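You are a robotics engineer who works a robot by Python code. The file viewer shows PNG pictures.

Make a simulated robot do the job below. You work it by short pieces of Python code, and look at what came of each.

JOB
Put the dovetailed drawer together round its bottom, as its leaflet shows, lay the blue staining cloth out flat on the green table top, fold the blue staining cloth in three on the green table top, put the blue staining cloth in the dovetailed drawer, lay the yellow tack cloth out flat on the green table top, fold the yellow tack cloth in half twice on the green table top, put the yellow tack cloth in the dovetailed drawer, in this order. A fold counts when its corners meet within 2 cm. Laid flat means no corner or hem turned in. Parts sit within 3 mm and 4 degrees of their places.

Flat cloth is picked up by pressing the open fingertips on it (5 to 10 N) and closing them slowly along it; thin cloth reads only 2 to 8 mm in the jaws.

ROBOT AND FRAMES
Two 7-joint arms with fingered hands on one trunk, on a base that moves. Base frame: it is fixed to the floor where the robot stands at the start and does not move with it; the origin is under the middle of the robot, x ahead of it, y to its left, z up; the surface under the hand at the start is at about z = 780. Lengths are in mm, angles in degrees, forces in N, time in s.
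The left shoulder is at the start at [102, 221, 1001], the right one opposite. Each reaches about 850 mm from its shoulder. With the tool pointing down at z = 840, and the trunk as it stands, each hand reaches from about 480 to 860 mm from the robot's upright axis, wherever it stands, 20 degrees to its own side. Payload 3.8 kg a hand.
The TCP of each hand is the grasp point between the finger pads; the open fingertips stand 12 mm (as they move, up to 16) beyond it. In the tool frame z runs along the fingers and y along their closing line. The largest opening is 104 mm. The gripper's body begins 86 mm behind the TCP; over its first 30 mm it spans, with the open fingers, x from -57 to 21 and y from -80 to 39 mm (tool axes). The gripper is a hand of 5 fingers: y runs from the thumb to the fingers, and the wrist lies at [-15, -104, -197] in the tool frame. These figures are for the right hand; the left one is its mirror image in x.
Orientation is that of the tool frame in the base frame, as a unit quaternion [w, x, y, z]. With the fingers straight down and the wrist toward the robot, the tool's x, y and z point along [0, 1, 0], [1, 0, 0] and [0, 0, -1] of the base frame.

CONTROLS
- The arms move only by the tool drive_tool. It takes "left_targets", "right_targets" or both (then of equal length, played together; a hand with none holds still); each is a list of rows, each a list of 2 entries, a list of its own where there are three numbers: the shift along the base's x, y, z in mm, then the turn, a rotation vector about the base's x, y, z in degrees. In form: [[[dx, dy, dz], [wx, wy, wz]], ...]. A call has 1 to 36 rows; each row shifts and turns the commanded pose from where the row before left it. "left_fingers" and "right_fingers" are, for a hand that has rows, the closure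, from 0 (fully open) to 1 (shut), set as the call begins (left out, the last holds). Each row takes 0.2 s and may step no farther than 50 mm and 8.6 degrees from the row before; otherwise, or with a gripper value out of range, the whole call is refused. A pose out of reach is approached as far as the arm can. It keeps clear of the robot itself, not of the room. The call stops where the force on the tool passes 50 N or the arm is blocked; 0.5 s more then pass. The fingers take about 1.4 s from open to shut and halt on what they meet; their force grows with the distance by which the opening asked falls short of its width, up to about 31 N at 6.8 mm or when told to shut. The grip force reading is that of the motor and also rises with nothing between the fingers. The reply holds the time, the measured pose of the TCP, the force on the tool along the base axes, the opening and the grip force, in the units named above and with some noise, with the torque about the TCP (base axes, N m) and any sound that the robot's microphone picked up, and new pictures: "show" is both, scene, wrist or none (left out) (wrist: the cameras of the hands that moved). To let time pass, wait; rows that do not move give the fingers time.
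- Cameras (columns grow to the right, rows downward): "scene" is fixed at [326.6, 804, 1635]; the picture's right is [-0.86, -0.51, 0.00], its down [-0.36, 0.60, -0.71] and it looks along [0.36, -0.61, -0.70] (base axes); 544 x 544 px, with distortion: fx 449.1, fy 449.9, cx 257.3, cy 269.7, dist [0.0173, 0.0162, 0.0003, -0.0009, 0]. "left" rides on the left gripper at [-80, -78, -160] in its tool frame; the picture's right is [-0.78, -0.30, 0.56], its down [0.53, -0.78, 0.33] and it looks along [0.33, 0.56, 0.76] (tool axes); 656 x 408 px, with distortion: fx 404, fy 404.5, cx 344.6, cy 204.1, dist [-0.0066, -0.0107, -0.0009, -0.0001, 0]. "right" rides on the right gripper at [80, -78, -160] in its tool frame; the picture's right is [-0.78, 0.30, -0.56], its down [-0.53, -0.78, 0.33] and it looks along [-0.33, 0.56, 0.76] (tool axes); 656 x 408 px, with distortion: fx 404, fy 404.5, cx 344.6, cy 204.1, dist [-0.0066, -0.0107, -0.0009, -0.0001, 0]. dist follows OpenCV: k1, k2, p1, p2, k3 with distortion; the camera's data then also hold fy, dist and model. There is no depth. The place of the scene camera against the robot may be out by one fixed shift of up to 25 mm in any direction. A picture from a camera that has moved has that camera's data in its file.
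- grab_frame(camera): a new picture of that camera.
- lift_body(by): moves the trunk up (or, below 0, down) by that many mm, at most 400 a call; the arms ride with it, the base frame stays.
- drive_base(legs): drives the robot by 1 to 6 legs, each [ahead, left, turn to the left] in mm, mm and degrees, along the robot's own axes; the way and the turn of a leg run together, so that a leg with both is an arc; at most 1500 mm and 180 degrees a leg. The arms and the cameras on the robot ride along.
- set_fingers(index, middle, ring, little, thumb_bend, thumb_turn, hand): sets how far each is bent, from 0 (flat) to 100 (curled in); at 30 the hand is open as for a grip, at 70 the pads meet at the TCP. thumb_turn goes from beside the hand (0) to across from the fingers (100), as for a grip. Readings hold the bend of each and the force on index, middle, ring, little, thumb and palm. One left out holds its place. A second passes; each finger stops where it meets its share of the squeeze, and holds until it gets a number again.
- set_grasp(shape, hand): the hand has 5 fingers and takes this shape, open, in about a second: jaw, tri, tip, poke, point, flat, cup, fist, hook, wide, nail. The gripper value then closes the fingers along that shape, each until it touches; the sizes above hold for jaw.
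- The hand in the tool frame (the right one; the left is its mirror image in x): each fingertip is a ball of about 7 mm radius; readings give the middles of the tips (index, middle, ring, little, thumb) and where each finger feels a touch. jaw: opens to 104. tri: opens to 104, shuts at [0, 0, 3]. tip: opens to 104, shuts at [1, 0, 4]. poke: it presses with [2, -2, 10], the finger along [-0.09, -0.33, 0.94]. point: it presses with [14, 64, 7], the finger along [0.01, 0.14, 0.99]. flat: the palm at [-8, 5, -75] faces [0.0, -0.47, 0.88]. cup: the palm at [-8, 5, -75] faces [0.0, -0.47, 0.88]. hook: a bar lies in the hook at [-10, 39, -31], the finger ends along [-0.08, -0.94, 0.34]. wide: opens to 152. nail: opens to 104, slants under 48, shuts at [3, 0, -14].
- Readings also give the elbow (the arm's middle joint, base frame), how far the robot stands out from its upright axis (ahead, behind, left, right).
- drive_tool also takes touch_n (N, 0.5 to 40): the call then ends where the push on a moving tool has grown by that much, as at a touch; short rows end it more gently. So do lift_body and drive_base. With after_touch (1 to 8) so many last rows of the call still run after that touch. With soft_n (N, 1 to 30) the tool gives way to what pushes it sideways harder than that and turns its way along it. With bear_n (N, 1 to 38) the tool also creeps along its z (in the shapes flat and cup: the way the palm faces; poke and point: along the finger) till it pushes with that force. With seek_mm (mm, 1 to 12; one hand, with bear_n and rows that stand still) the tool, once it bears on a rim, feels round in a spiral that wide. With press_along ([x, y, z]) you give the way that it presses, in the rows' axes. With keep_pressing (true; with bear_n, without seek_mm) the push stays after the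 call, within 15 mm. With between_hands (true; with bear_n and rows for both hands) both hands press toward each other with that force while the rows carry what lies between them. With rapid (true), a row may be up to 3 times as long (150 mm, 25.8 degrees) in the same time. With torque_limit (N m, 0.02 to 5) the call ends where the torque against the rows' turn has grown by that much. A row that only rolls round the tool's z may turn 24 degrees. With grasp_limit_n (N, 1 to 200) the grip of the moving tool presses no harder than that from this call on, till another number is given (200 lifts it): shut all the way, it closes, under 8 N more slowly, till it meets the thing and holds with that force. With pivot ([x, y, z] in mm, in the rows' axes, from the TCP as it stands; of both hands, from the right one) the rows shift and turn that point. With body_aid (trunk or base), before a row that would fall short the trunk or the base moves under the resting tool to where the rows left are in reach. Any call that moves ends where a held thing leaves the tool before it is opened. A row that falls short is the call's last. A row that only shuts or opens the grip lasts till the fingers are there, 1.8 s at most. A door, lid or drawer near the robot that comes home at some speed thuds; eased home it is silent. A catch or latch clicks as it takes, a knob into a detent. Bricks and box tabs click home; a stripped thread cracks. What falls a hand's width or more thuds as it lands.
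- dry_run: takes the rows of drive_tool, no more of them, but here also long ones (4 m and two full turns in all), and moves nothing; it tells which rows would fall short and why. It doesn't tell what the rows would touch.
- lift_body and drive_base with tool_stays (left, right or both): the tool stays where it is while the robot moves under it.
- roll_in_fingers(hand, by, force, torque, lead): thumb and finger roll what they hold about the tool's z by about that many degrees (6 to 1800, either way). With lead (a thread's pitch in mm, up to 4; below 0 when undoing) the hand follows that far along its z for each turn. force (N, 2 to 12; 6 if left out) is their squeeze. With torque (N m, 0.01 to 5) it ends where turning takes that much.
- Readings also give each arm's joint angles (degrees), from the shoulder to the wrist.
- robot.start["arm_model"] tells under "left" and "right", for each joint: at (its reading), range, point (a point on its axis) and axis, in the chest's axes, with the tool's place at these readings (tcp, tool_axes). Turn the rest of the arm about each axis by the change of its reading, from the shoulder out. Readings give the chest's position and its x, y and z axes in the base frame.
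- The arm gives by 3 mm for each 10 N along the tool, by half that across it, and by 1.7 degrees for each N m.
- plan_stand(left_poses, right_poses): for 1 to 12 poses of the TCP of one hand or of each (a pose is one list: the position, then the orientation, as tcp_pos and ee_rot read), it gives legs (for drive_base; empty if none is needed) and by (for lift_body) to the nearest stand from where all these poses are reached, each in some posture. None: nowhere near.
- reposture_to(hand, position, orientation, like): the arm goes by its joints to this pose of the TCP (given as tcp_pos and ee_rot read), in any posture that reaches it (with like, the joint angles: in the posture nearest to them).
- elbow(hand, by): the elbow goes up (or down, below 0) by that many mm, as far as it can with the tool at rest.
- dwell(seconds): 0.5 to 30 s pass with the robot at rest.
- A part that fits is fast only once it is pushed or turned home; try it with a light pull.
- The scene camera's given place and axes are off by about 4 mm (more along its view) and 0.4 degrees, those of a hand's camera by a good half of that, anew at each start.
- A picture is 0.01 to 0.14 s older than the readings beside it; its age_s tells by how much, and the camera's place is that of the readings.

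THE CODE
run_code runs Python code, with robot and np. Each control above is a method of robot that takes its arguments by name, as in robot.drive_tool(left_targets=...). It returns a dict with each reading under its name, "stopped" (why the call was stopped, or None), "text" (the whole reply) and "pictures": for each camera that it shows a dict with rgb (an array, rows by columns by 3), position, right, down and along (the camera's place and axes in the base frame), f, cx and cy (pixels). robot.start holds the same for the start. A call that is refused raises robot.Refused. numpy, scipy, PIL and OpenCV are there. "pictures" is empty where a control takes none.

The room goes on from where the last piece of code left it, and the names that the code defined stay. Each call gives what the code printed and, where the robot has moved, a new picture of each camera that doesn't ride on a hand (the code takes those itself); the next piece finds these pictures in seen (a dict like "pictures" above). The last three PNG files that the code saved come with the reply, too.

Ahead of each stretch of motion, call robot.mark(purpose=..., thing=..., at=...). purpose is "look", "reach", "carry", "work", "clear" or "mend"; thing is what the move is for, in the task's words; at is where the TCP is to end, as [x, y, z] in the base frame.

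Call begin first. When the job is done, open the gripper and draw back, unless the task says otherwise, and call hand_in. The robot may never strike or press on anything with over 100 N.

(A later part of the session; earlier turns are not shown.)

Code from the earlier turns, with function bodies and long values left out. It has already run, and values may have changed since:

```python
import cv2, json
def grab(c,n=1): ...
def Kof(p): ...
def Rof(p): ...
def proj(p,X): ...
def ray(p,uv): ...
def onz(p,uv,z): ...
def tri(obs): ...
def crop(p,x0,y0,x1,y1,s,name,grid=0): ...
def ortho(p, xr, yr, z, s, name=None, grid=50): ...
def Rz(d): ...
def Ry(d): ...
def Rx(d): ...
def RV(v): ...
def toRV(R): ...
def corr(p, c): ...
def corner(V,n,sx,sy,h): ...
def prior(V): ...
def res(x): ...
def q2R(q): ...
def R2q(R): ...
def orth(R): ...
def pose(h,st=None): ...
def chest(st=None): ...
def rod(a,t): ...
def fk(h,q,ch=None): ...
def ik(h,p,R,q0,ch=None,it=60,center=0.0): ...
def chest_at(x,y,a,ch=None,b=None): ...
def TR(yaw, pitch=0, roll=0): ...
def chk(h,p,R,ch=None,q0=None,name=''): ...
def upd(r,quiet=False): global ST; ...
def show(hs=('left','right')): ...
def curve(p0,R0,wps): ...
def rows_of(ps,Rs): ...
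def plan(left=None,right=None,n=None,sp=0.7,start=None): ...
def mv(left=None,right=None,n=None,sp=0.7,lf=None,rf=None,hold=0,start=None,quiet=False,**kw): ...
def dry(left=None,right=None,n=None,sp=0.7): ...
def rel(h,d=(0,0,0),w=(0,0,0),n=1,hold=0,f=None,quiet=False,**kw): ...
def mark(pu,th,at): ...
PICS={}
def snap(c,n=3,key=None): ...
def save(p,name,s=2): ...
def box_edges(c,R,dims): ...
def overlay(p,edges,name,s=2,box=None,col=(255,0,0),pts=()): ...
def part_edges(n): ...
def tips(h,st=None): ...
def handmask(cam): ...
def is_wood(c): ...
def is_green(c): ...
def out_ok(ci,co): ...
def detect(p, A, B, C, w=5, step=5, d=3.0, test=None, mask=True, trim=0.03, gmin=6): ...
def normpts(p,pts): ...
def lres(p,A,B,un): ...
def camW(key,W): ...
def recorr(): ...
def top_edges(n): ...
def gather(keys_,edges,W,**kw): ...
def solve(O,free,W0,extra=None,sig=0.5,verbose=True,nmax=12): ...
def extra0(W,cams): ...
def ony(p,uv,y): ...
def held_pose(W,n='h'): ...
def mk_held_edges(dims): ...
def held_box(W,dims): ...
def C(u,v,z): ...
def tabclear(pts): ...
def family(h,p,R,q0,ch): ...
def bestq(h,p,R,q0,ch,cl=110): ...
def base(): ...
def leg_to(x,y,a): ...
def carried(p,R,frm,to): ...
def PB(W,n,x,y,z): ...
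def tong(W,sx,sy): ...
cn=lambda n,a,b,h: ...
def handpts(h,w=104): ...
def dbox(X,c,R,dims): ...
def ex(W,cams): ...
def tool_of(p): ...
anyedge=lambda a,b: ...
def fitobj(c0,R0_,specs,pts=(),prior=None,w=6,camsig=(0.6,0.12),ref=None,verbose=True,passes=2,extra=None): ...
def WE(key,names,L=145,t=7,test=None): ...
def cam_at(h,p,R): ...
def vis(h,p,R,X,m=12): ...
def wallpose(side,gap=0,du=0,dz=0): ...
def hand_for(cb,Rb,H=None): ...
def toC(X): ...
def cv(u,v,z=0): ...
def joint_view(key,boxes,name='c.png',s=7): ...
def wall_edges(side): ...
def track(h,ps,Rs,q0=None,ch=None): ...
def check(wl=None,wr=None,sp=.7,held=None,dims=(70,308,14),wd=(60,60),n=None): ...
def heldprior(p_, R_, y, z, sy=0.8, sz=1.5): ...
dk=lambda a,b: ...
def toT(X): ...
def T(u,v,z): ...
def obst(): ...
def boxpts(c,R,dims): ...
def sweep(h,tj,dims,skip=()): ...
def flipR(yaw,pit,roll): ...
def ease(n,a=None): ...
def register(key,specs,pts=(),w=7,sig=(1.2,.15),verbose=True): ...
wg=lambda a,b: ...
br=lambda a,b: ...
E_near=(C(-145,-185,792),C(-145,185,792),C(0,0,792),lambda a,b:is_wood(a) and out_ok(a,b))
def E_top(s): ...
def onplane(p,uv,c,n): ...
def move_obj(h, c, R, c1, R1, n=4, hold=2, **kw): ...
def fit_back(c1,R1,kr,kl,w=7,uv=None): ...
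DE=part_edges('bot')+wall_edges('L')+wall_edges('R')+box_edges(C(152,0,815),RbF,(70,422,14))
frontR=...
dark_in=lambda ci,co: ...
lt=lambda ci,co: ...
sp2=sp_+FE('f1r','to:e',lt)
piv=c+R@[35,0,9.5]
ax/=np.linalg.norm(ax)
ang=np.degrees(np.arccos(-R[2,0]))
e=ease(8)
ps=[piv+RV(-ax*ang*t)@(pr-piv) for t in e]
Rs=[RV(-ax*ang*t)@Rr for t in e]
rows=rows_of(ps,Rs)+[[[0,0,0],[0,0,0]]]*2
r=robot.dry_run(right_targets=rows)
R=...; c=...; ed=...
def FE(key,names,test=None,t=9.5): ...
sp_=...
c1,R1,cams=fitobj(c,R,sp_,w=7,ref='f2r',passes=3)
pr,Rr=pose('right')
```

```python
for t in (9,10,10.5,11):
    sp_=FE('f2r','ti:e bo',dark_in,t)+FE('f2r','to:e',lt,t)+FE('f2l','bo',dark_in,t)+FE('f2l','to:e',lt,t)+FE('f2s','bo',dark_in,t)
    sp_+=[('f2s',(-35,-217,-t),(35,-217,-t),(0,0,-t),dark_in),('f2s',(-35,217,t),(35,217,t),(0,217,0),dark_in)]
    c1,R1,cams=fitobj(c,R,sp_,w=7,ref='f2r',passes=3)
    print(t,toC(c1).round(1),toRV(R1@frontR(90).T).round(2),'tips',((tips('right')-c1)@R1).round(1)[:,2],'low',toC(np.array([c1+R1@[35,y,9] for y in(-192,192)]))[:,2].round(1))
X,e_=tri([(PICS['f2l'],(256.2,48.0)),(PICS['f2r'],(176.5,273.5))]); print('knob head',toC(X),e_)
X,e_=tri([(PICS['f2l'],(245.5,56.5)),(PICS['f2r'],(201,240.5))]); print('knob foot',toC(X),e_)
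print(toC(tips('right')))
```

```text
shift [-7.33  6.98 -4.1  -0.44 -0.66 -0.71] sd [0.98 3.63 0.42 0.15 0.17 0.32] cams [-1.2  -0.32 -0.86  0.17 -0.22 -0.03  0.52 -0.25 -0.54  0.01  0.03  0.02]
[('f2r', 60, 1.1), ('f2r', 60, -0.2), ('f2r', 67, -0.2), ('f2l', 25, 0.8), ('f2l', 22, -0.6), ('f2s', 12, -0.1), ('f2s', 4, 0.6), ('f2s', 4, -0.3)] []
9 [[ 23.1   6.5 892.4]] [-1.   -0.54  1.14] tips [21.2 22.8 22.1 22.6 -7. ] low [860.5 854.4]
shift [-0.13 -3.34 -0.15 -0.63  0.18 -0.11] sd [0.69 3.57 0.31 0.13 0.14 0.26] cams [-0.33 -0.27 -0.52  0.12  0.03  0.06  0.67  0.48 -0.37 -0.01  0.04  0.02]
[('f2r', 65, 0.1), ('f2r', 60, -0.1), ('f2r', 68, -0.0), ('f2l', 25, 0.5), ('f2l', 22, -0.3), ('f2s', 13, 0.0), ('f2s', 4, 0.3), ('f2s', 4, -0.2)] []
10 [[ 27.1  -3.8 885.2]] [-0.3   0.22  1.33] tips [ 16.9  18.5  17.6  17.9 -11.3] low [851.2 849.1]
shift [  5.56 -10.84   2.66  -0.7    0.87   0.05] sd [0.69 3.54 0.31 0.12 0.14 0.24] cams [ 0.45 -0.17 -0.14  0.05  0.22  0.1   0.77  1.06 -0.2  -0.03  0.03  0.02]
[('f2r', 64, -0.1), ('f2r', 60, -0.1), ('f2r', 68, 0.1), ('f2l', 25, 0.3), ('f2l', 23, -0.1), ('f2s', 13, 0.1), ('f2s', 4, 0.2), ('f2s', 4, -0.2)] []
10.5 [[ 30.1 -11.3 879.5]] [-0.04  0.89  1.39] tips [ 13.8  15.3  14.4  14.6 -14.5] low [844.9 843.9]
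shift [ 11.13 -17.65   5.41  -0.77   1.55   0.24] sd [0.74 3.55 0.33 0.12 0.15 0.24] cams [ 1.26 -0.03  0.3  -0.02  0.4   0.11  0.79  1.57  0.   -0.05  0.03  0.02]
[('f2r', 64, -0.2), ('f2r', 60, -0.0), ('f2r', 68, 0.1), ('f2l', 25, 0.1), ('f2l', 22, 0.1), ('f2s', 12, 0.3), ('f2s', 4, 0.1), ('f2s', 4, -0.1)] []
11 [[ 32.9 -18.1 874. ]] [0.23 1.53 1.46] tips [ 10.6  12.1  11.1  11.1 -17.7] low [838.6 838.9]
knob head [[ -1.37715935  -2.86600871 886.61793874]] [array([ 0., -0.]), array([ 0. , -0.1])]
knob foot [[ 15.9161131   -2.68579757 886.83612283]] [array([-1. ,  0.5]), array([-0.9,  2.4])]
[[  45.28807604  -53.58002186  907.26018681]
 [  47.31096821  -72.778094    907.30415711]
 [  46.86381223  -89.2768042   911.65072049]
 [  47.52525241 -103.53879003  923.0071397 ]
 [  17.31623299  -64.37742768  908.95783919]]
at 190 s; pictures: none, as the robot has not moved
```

```python
t=10
def FE(key,names,test=None,t=10): return WE(key,names,L=217,t=t,test=test)
sp_=FE('f2r','ti:e bo',dark_in)+FE('f2r','to:e',lt)+FE('f2l','bo',dark_in)+FE('f2l','to:e',lt)+FE('f2s','bo',dark_in)
sp_+=[('f2s',(-35,-217,-t),(35,-217,-t),(0,0,-t),dark_in),('f2s',(-35,217,t),(35,217,t),(0,217,0),dark_in)]
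c,R,cams=fitobj(c,R,sp_,w=7,ref='f2r',passes=3,verbose=False)
pr,Rr=pose('right'); d=R[:,1]*61.6; d[2]=0.5
mark('reach','drawer front',pr+d)
e=np.diff(ease(6)); rows=[[[0,0,0],[0,0,0]]]*2+[[(d*a).tolist(),[0,0,0]] for a in e]
upd(robot.drive_tool(right_targets=rows,right_fingers=0.735),True); show(['right']); print(toC(tips('right')).round(1))
snap('left',2,'f3l'); snap('right',2,'f3r')
ed=box_edges(c,R,(70,434,20))
overlay(PICS['f3l'],ed,'a.png',2); overlay(PICS['f3r'],ed,'b.png',2)
```

```text
t 193.0 stopped: None base [34.6, -376.6, -7.9] []
  r [ 633.4 -456.9  910.7] z [ 0.011 -0.003 -1.   ] y [ 1.    -0.011  0.011] F [-0.2, -0.1, 0.1] M [0.03, -0.05, 0.01] w 28.2 g 0.1 ff [0.1, 0.1, 0.1, 0.0, 0.1, 0.0] q [105, 23, -69, 97, 55, -92, 59]
[[ 50.4   8.6 906.3]
 [ 51.6  -7.9 907. ]
 [ 53.9 -23.9 910.7]
 [ 56.8 -38.2 923.3]
 [  8.   -2.3 907.8]]
at 193 s; pictures: scene, a.png, b.png
```

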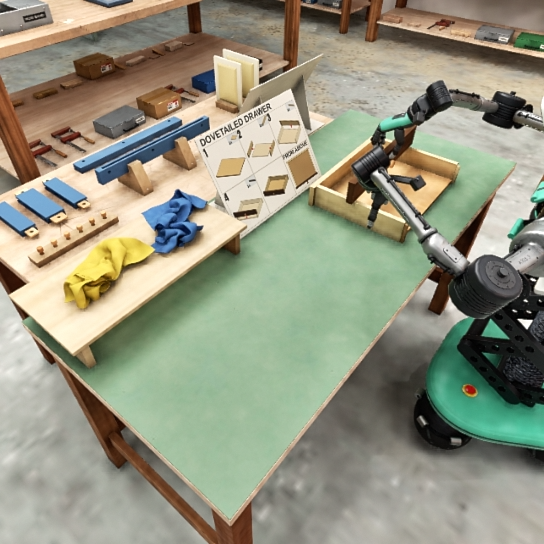

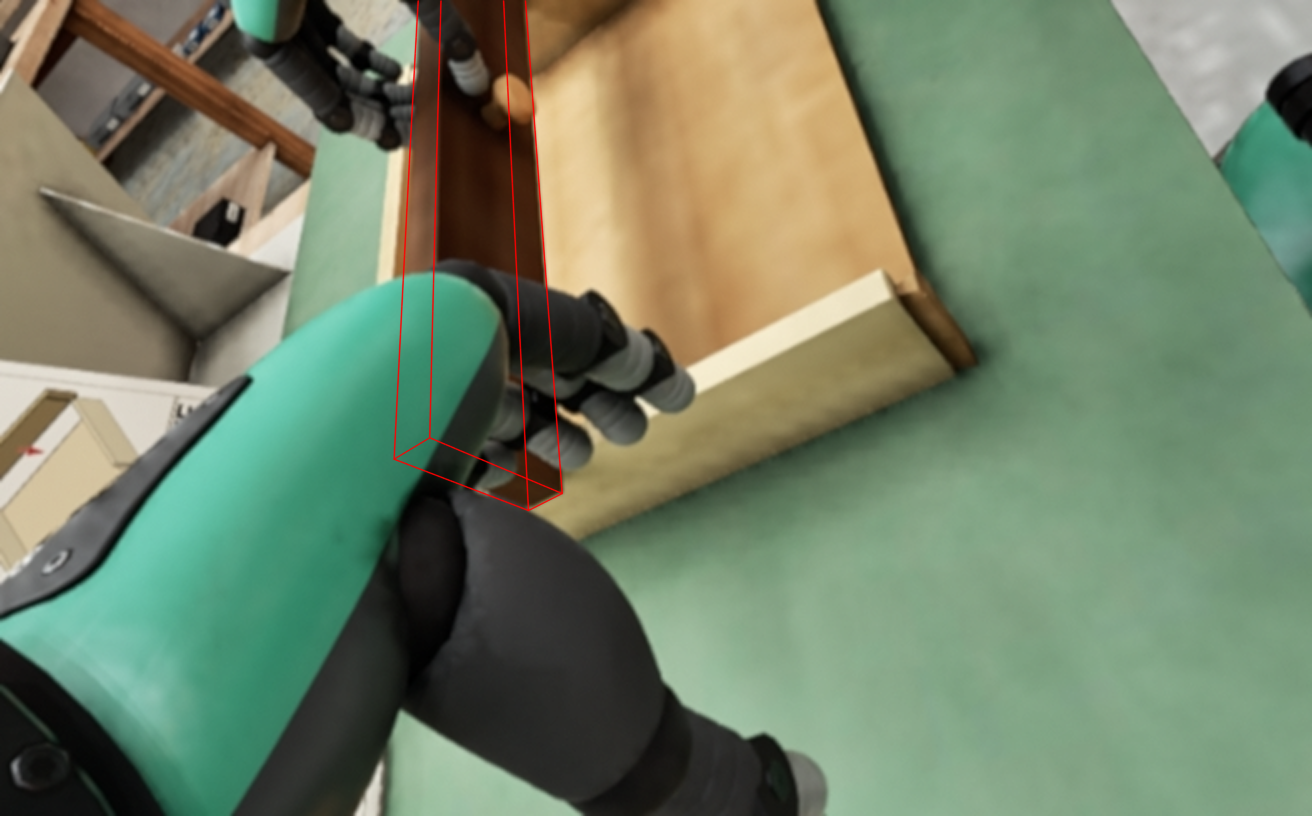

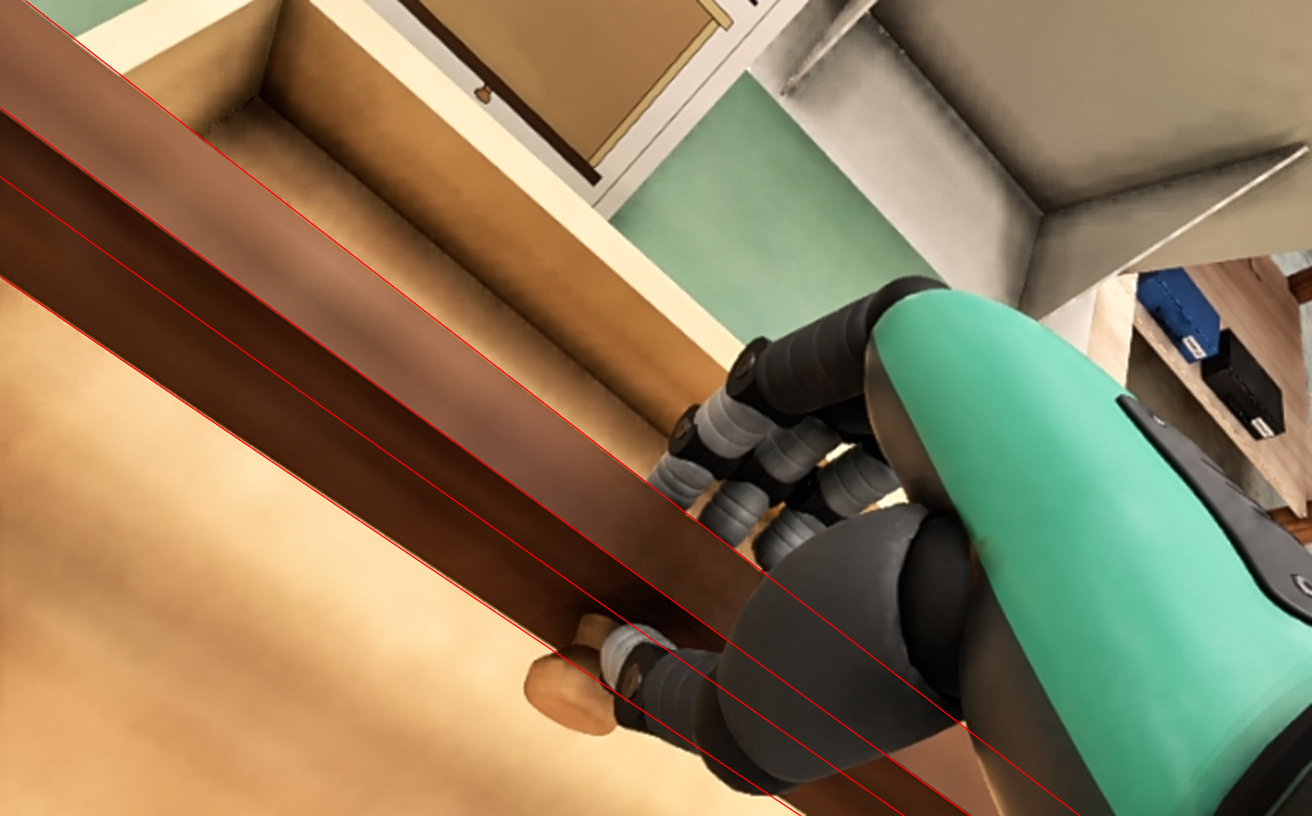

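```python
rel('right',(0,0,0),n=4,f=1.0)
print(toC(tips('right')).round(1))
pr,Rr=pose('right'); mark('carry','drawer front',pr+[0,0,10])
rel('right',(0,0,10),n=3,hold=3)
snap('left',3,'f4l'); snap('right',3,'f4r'); snap('scene',3,'f4s')
c=c+[0,0,10]
sp_=FE('f4r','ti:e bo',dark_in)+FE('f4r','to:e',lt)+FE('f4l','bo',dark_in)+FE('f4l','to:e',lt)+FE('f4s','bo',dark_in)
sp_+=[('f4s',(-35,-217,-t),(35,-217,-t),(0,0,-t),dark_in),('f4s',(-35,217,t),(35,217,t),(0,217,0),dark_in)]
c,R,cams=fitobj(c,R,sp_,w=7,ref='f4r',passes=3,prior=(2,1,3,3,3,3))
print(toC(c),toRV(R@frontR(90).T)); print('low edge',toC(np.array([c+R@[35,y,10] for y in(-192,192)])))
ed=box_edges(c,R,(70,434,20))
overlay(cams['f4l'],ed,'a.png',2); overlay(cams['f4r'],ed,'b.png',2); overlay(cams['f4s'],ed,'c.png',6,(300,110,470,250))
```

```text
t 194.9 stopped: None base [34.6, -376.7, -8.0] []
  r [ 632.1 -459.9  910.8] z [ 0.016 -0.001 -1.   ] y [ 1.    -0.008  0.016] F [0.0, -1.9, -0.1] M [-0.02, -0.06, 0.03] w 11.8 g 30.7 ff [17.4, 8.0, 4.0, 0.1, 29.1, 0.0] q [105, 24, -69, 97, 55, -92, 59]
[[ 41.6   5.3 906.7]
 [ 43.1 -13.5 906.4]
 [ 42.4 -28.5 910.2]
 [ 44.  -44.2 922.6]
 [ 13.7  -3.3 909.3]]
t 196.4 stopped: None base [34.6, -376.6, -7.9] []
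  r [ 634.9 -458.1  921.9] z [ 0.014 -0.    -1.   ] y [ 1.    -0.008  0.014] F [0.1, 0.4, -3.5] M [0.03, 0.0, -0.02] w 11.7 g 30.5 ff [17.5, 7.8, 4.2, 0.1, 29.4, 0.0] q [106, 23, -68, 96, 56, -93, 58]
shift [2.05 0.06 0.41 0.76 0.2  0.03] sd [0.78 0.97 0.35 0.13 0.14 0.24] cams [ 0.03 -0.21 -0.33  0.07  0.11  0.08  1.09  0.7  -0.27 -0.02  0.04  0.02]
[('f4r', 16, 0.0), ('f4r', 60, -0.1), ('f4r', 66, 0.0), ('f4l', 25, 0.3), ('f4l', 19, -0.2), ('f4s', 13, 0.0), ('f4s', 4, 0.3), ('f4s', 3, -0.1)] []
[[ 27.55166187  -3.75641758 893.12975461]] [-0.2374742   0.41493902  0.56505987]
low edge [[  39.2172766  -195.82560298  859.03662554]
 [  35.42385003  188.15073863  857.09266191]]
at 196 s; pictures: scene, a.png, b.png, c.png
```

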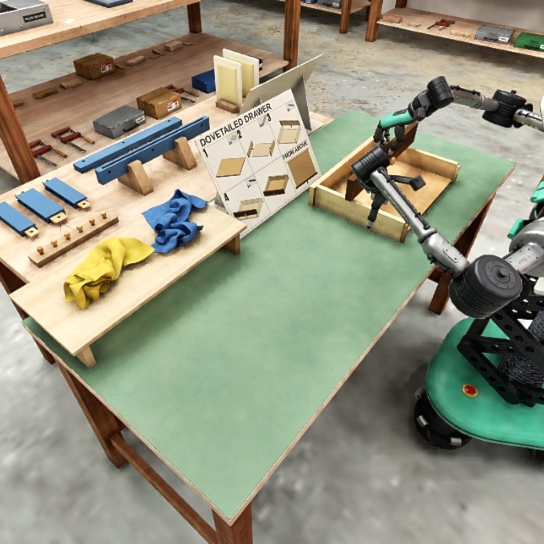

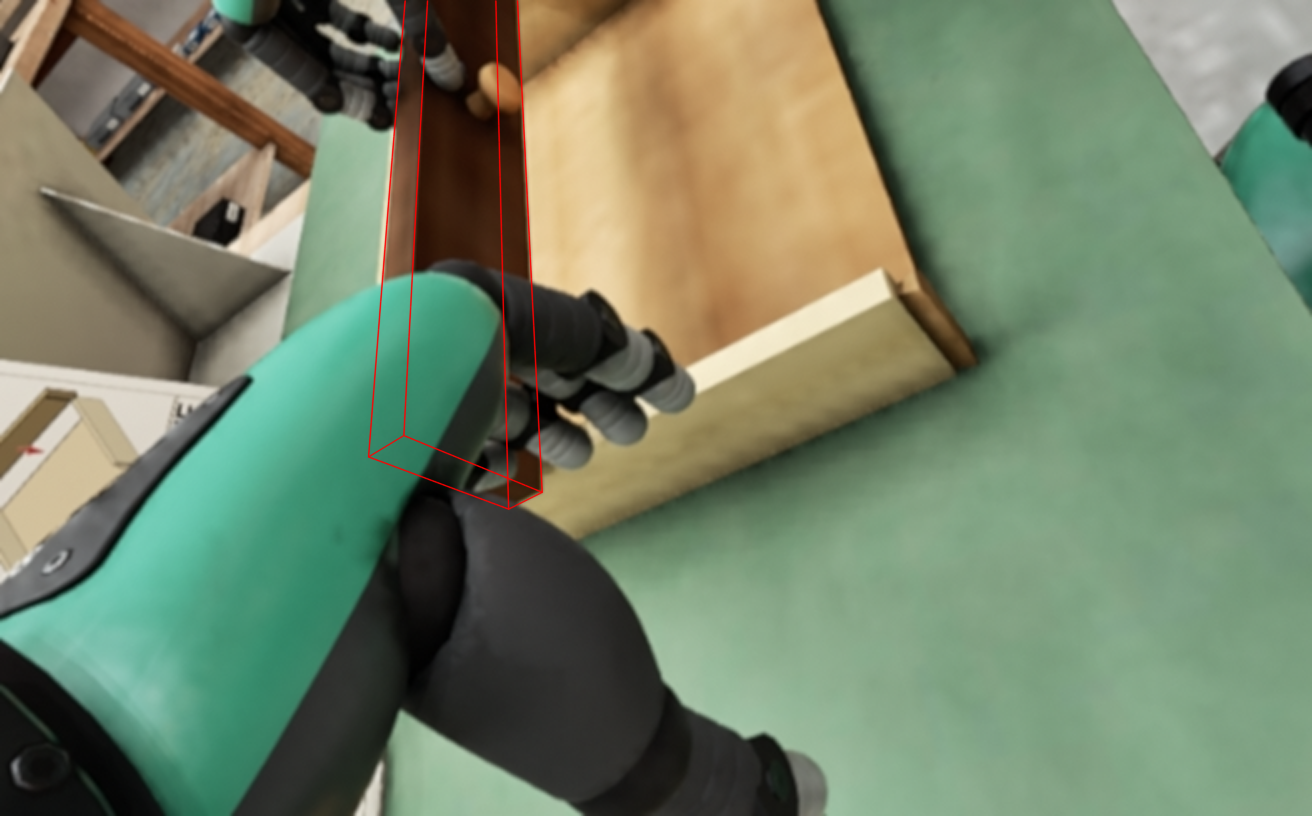

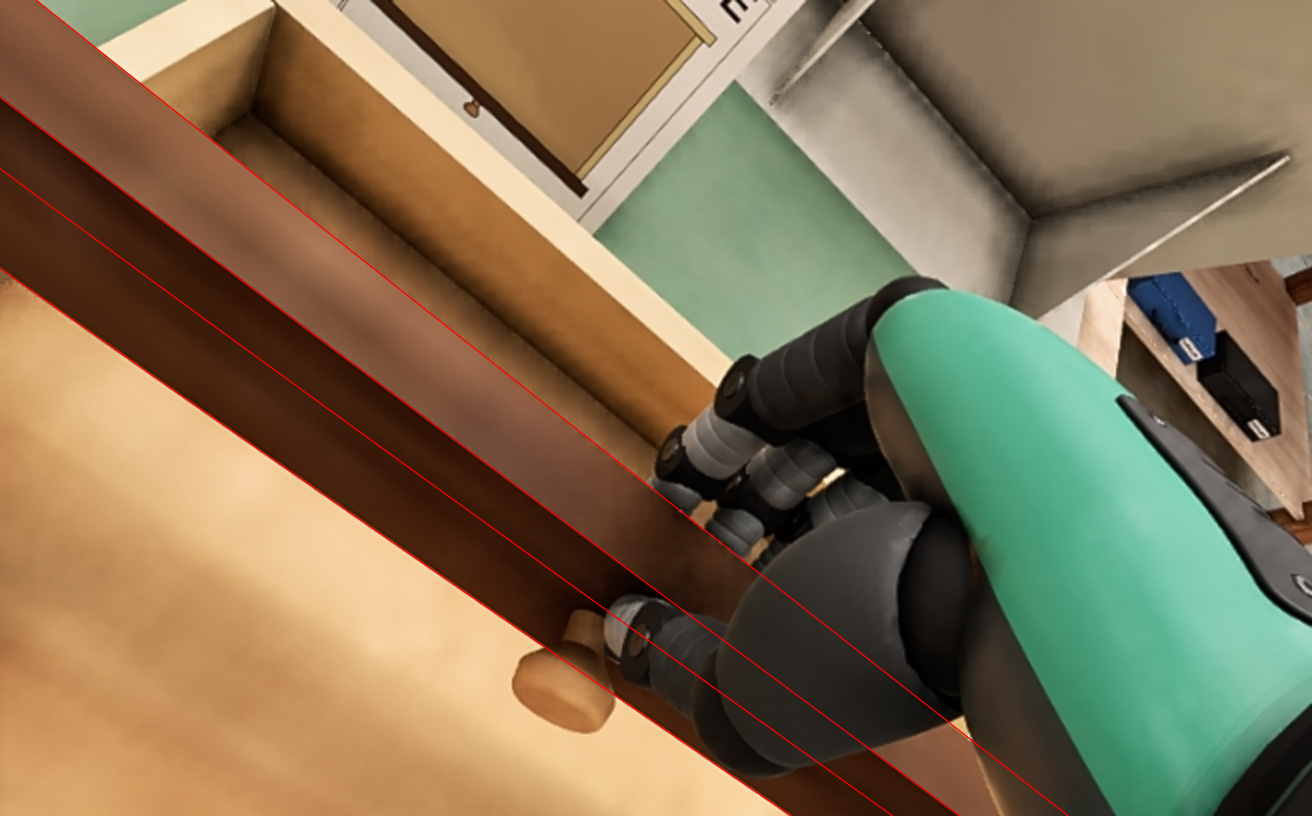

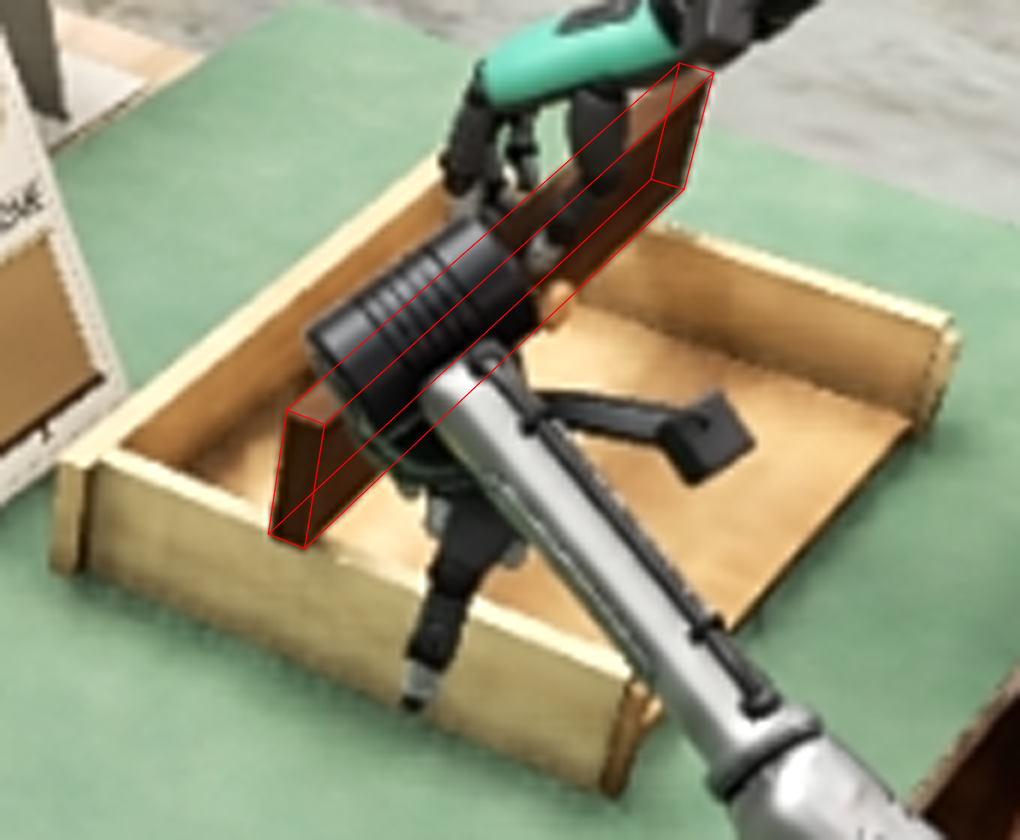

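```python
pr,Rr=pose('right'); HELD=(Rr.T@(c-pr),Rr.T@R); print(HELD)
RF=frontR(90)
p1,R1=hand_for(C(-156.5,0,890),RF); p2,R2=hand_for(C(-156,0,815),RF)
tj=check(wr=[(p1+[0,0,4],R1)],held='right',dims=(70,434,20),wd=(87,12))
dry(right=[(p1,R1),(p2,R2)])
out,tj=plan(None,[(p1,R1),(p2,R2)]); Tq=track('right',*tj['right'])
for q,e,mg,pts in Tq: print(q.round(0),round(e,1),round(mg),pts[3].round(0))
print([ (j['range']) for j in robot.start['arm_model']['right']['joints']] if 'joints' in robot.start['arm_model']['right'] else robot.start['arm_model']['right'].keys())
```

```text
(array([-2.29941833, -4.25491372, 28.71280079]), array([[-0.00430144,  0.99295453, -0.11841789],
       [-0.02132777,  0.11830096,  0.99274871],
       [ 0.99976328,  0.00679584,  0.02066864]]))
right rows 7 maxerr 0 min margin 3 elbow clear 216 end q [ 105.   26.  -65.  131.   63. -112.   85.] [ 365. -750.  999.]
hand-hand [210, 207, 204, 206, 213, 224, 232, 232]
hand-board [85, 75, 57, 45, 38, 37, 51, 61]
board low z [857, 857, 857, 858, 858, 859, 859, 859]
10 rows; every row is in reach
right fingertips at the last pose, as now bent (base frame): [[467.0, -422.0, 839.0], [465.0, -441.0, 839.0], [463.0, -456.0, 843.0], [462.0, -471.0, 855.0], [438.0, -427.0, 840.0]]
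[106.  23. -68.  96.  56. -92.  58.] 0.0 23 [ 371. -737. 1001.]
[106.  24. -68. 101.  56. -94.  61.] 0.0 21 [ 368. -743. 1000.]
[105.  26. -67. 109.  57. -98.  66.] 0.0 17 [ 364. -751.  998.]
[ 105.   27.  -66.  117.   58. -103.   72.] 0.0 12 [ 361. -756.  997.]
[ 105.   27.  -66.  124.   60. -106.   78.] 0.0 9 [ 361. -756.  997.]
[ 105.   27.  -65.  128.   61. -109.   82.] 0.0 6 [ 362. -753.  997.]
[ 105.   26.  -65.  131.   62. -111.   85.] 0.0 4 [ 364. -751.  997.]
[ 104.   26.  -65.  132.   62. -111.   85.] 0.0 4 [ 364. -751.  996.]
[ 102.   27.  -69.  133.   58. -109.   86.] 0.0 6 [ 360. -756.  982.]
[  99.   29.  -73.  135.   53. -107.   87.] 0.0 8 [ 356. -761.  968.]
[  98.   29.  -75.  135.   51. -105.   88.] 0.0 9 [ 353. -763.  961.]
dict_keys(['at', 'range', 'point', 'axis', 'slides', 'tcp', 'tool_axes', 'A', 'P', 'R0', 'rg'])
at 196 s; pictures: scene
```

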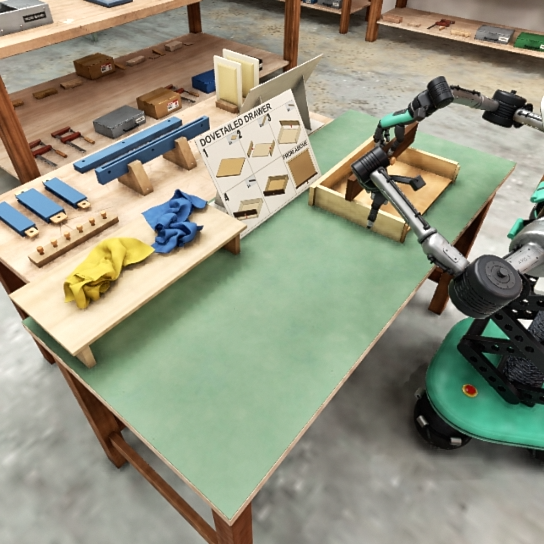

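```python
mark('carry','drawer front',p1)
pm=(pr+p1)/2+[0,0,5]
mv(right=[(pm,R1),(p1,R1)],n=10,hold=3)
pr,Rr=pose('right'); c=pr+Rr@HELD[0]; R=Rr@HELD[1]
snap('left',4,'f5l'); snap('right',4,'f5r'); snap('scene',4,'f5s')
ed=box_edges(c,R,(70,434,20))+wall_edges('L')+wall_edges('R')
overlay(PICS['f5l'],ed,'a.png',2); overlay(PICS['f5r'],ed,'b.png',2); overlay(PICS['f5s'],ed,'c.png',6,(300,110,480,250))
```

```text
t 199.8 stopped: None base [34.6, -376.6, -7.9] []
  r [ 450.4 -428.6  916.9] z [ 0.018  0.001 -1.   ] y [ 1.    -0.02   0.018] F [0.4, 1.0, -4.0] M [0.02, -0.01, 0.0] w 11.1 g 31.0 ff [14.9, 9.0, 5.0, 0.3, 29.4, 0.0] q [118, 30, -75, 131, 70, -102, 90]
at 200 s; pictures: scene, a.png, b.png, c.png
```

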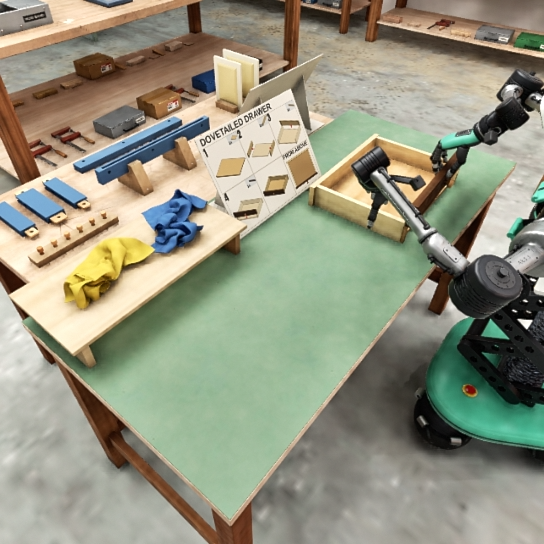

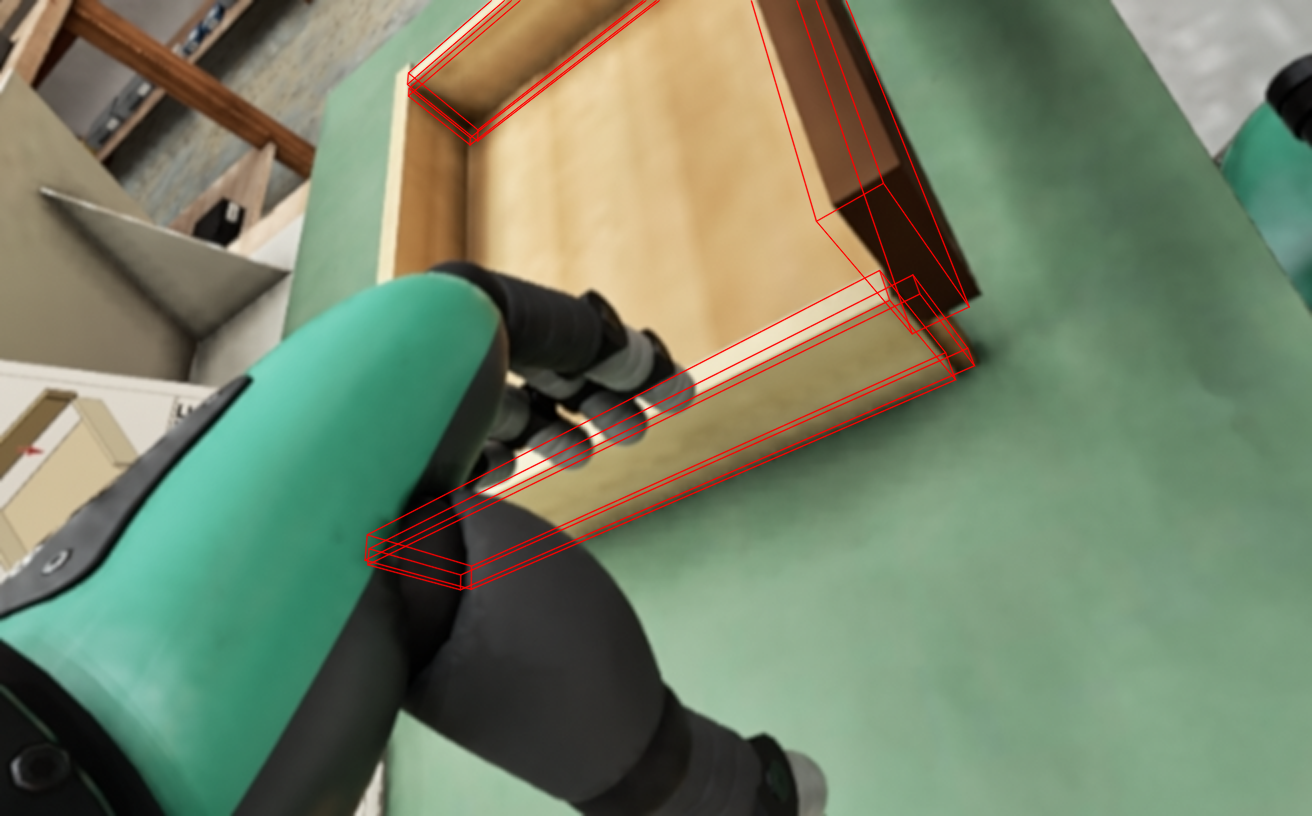

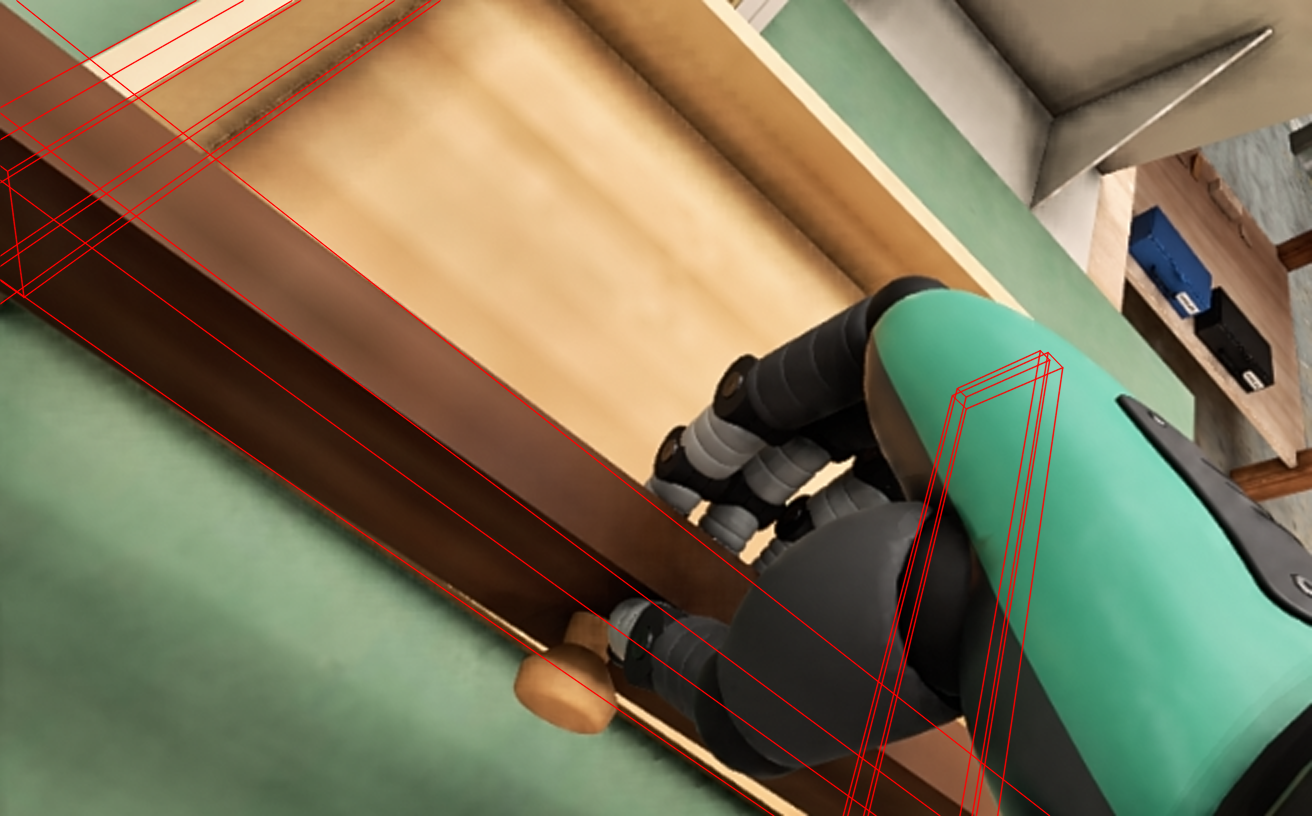

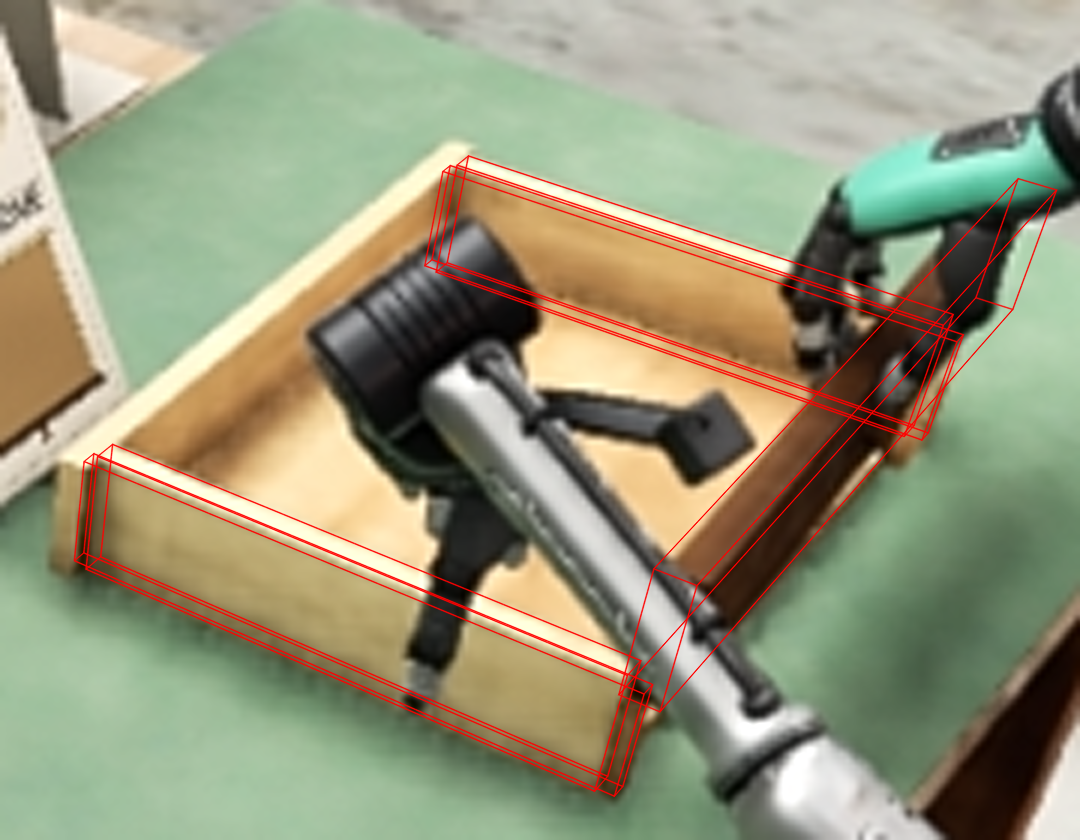

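```python
a=PICS['f4l']['rgb'][150:260,330:440].astype(np.float32).mean(2); b=PICS['f5l']['rgb'][150:260,330:440].astype(np.float32).mean(2)
print('shift',cv2.phaseCorrelate(a,b)[0])
a=PICS['f1l']['rgb'][20:200,0:150].astype(np.float32).mean(2); b=PICS['f5l']['rgb'][20:200,0:150].astype(np.float32).mean(2); print(cv2.phaseCorrelate(a,b)[0])
crop(PICS['f1l'],420,110,510,200,10,'a.png',10); crop(PICS['f5l'],400,70,510,200,8,'b.png',10); crop(PICS['f5l'],180,0,300,150,6,'c.png',10)
```

```text
shift (-0.01450702439630902, -0.0034126598441446276)
(-0.04229026480828679, -0.0885854382254081)
at 200 s; pictures: a.png, b.png, c.png
```

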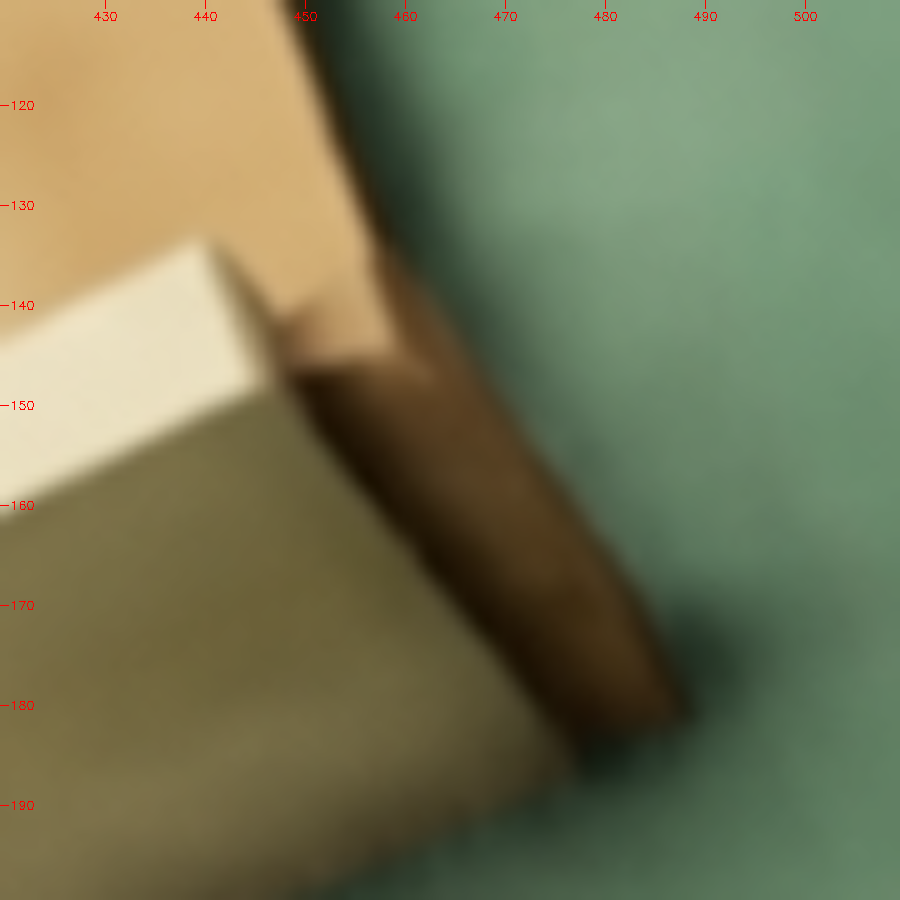

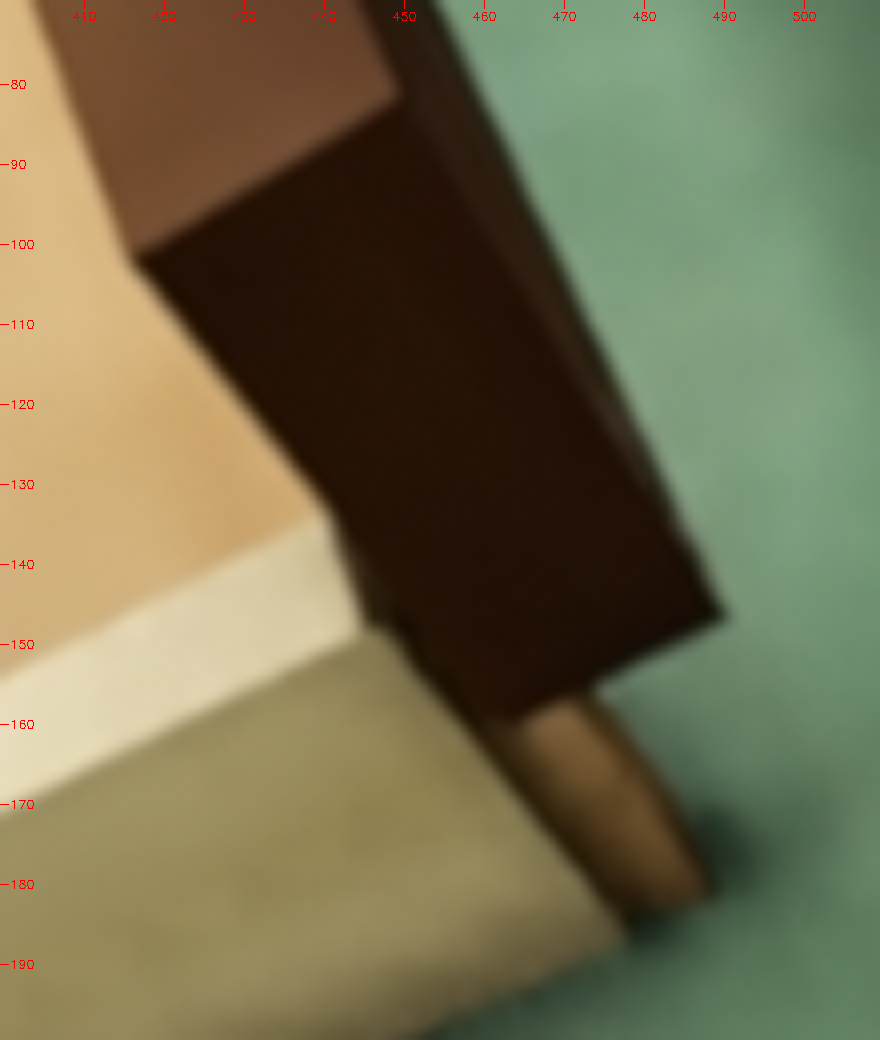

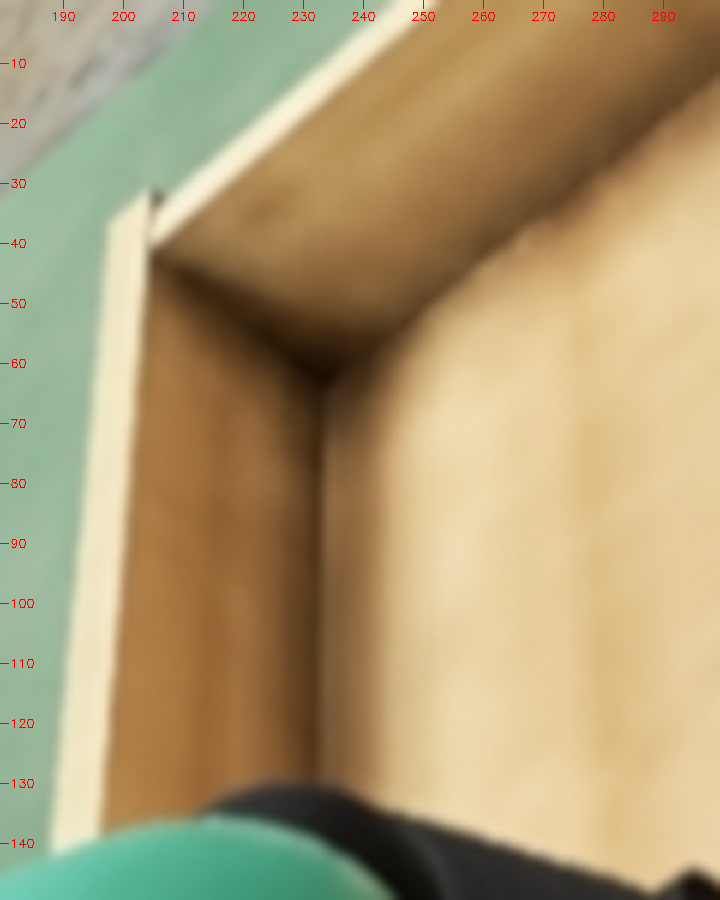

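```python
comp=dict(PICS['f5l']); comp.pop('fimg',None); im=PICS['f5l']['rgb'].copy(); im[:,330:]=PICS['f1l']['rgb'][:,330:]; comp['rgb']=im; PICS['cmp']=comp
E_back=[(C(145,-185,850),C(145,185,850),C(152,0,850),br),(C(159,-205,850),C(159,205,850),C(152,0,850),br)]
E_sh=[(C(-145,199,783),C(-145,199,842),C(0,199,815),lambda a,b:a.sum()>b.sum()+30)]
E_topR=[(C(-145,-185,850),C(140,-185,850),C(0,-192,850),br),(C(-145,-199,850),C(140,-199,850),C(0,-192,850),br)]
E_topL=[(C(-140,185,850),C(140,185,850),C(0,192,850),br),(C(-140,199,850),C(140,199,850),C(0,192,850),br)]
q=register('cmp',[E_near]+E_topL+E_topR+E_back+E_sh,w=5)
for k in('position','right','down','along'): PICS['f5l'][k]=q[k]
print(toC(q['position']))
qr=register('f5r',E_topL+E_back,w=5)
overlay(q,DE+wall_edges('L')+wall_edges('R')+[(a,b) for a,b,_,_ in E_back],'a.png',3,(170,0,520,290))
# front
def FEND(key,s=1,t=10,L=217,which='top inner bottom outer'):
    D={'top':((-35,s*L,t),(-35,s*L,-t),(0,s*L,0),dark_in2),'inner':((-35,s*L,t),(5,s*L,t),(0,s*L,0),dark_in),'bottom':((35,s*L,0),(35,s*L,-t),(0,s*L,0),dark_in2)}
    return [(key,)+D[n] for n in which.split() if n in D]
dark_in2=lambda ci,co: co.sum()>ci.sum()+40
sp_=FE('f5l','ti:e',dark_in)+FE('f5l','to:e',lt)+FE('f5l','bo',dark_in2)+FEND('f5l')+FE('f5r','ti:e',dark_in)+FE('f5r','to:e',lt)
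pts=[('f5l',(-35,217,10),(415.7,101.7),1),('f5l',(-35,217,-10),(449.6,81.5),1),('f5l',(35,217,-10),(490.6,147.0),1)]
c1,R1,cams=fitobj(c,R,sp_,pts,w=9,ref='f5l',passes=3,prior=(5,5,5,3,3,3))
print(toC(c1),toRV(R1@RF.T)); print('low inner edge',toC(np.array([c1+R1@[35,y,10] for y in(-192,192)])))
ed=box_edges(c1,R1,(70,434,20))
overlay(cams['f5l'],ed,'b.png',5,(350,0,520,200)); overlay(cams['f5r'],ed+[E_near[:2]],'c.png',2,pts=[c1+R1@[0,0,-27]])
```

```text
cmp corr [-0.96  1.83  0.26  0.05 -0.04  0.06] [(29, -0.0), (15, 0.1), (15, -0.0), (10, -0.3), (8, 0.2), (17, -0.4), (18, 1.0), (8, 0.1)] []
[[-193.9758197   373.05019665 1083.48840998]]
f5r corr [ 0.55 -0.31 -0.05  0.   -0.03  0.06] [(16, -0.1), (11, 0.1), (32, -0.7), (32, 0.7)] []
shift [-0.92  0.55  3.76 -2.02 -0.59  0.2 ] sd [0.97 0.48 0.29 0.09 0.12 0.17] cams [ 0.   -0.24  0.5   0.04  0.01 -0.13]
[('f5l', 16, 0.1), ('f5l', 12, 0.1), ('f5l', 26, 0.0), ('f5l', 8, 0.1), ('f5l', 9, -0.3), ('f5l', 4, -0.0), ('f5r', 69, 0.2), ('f5r', 64, -0.2)] [[-0.2, 0.3], [0.1, 0.1], [-0.0, -0.1]]
[[-155.40523265    0.90833265  889.02119723]] [-0.03014204 -0.43851668  1.94156011]
low inner edge [[-138.63844583 -190.61975045  854.02307949]
 [-151.64905916  193.15974481  854.17459508]]
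at 200 s; pictures: a.png, b.png, c.png
```

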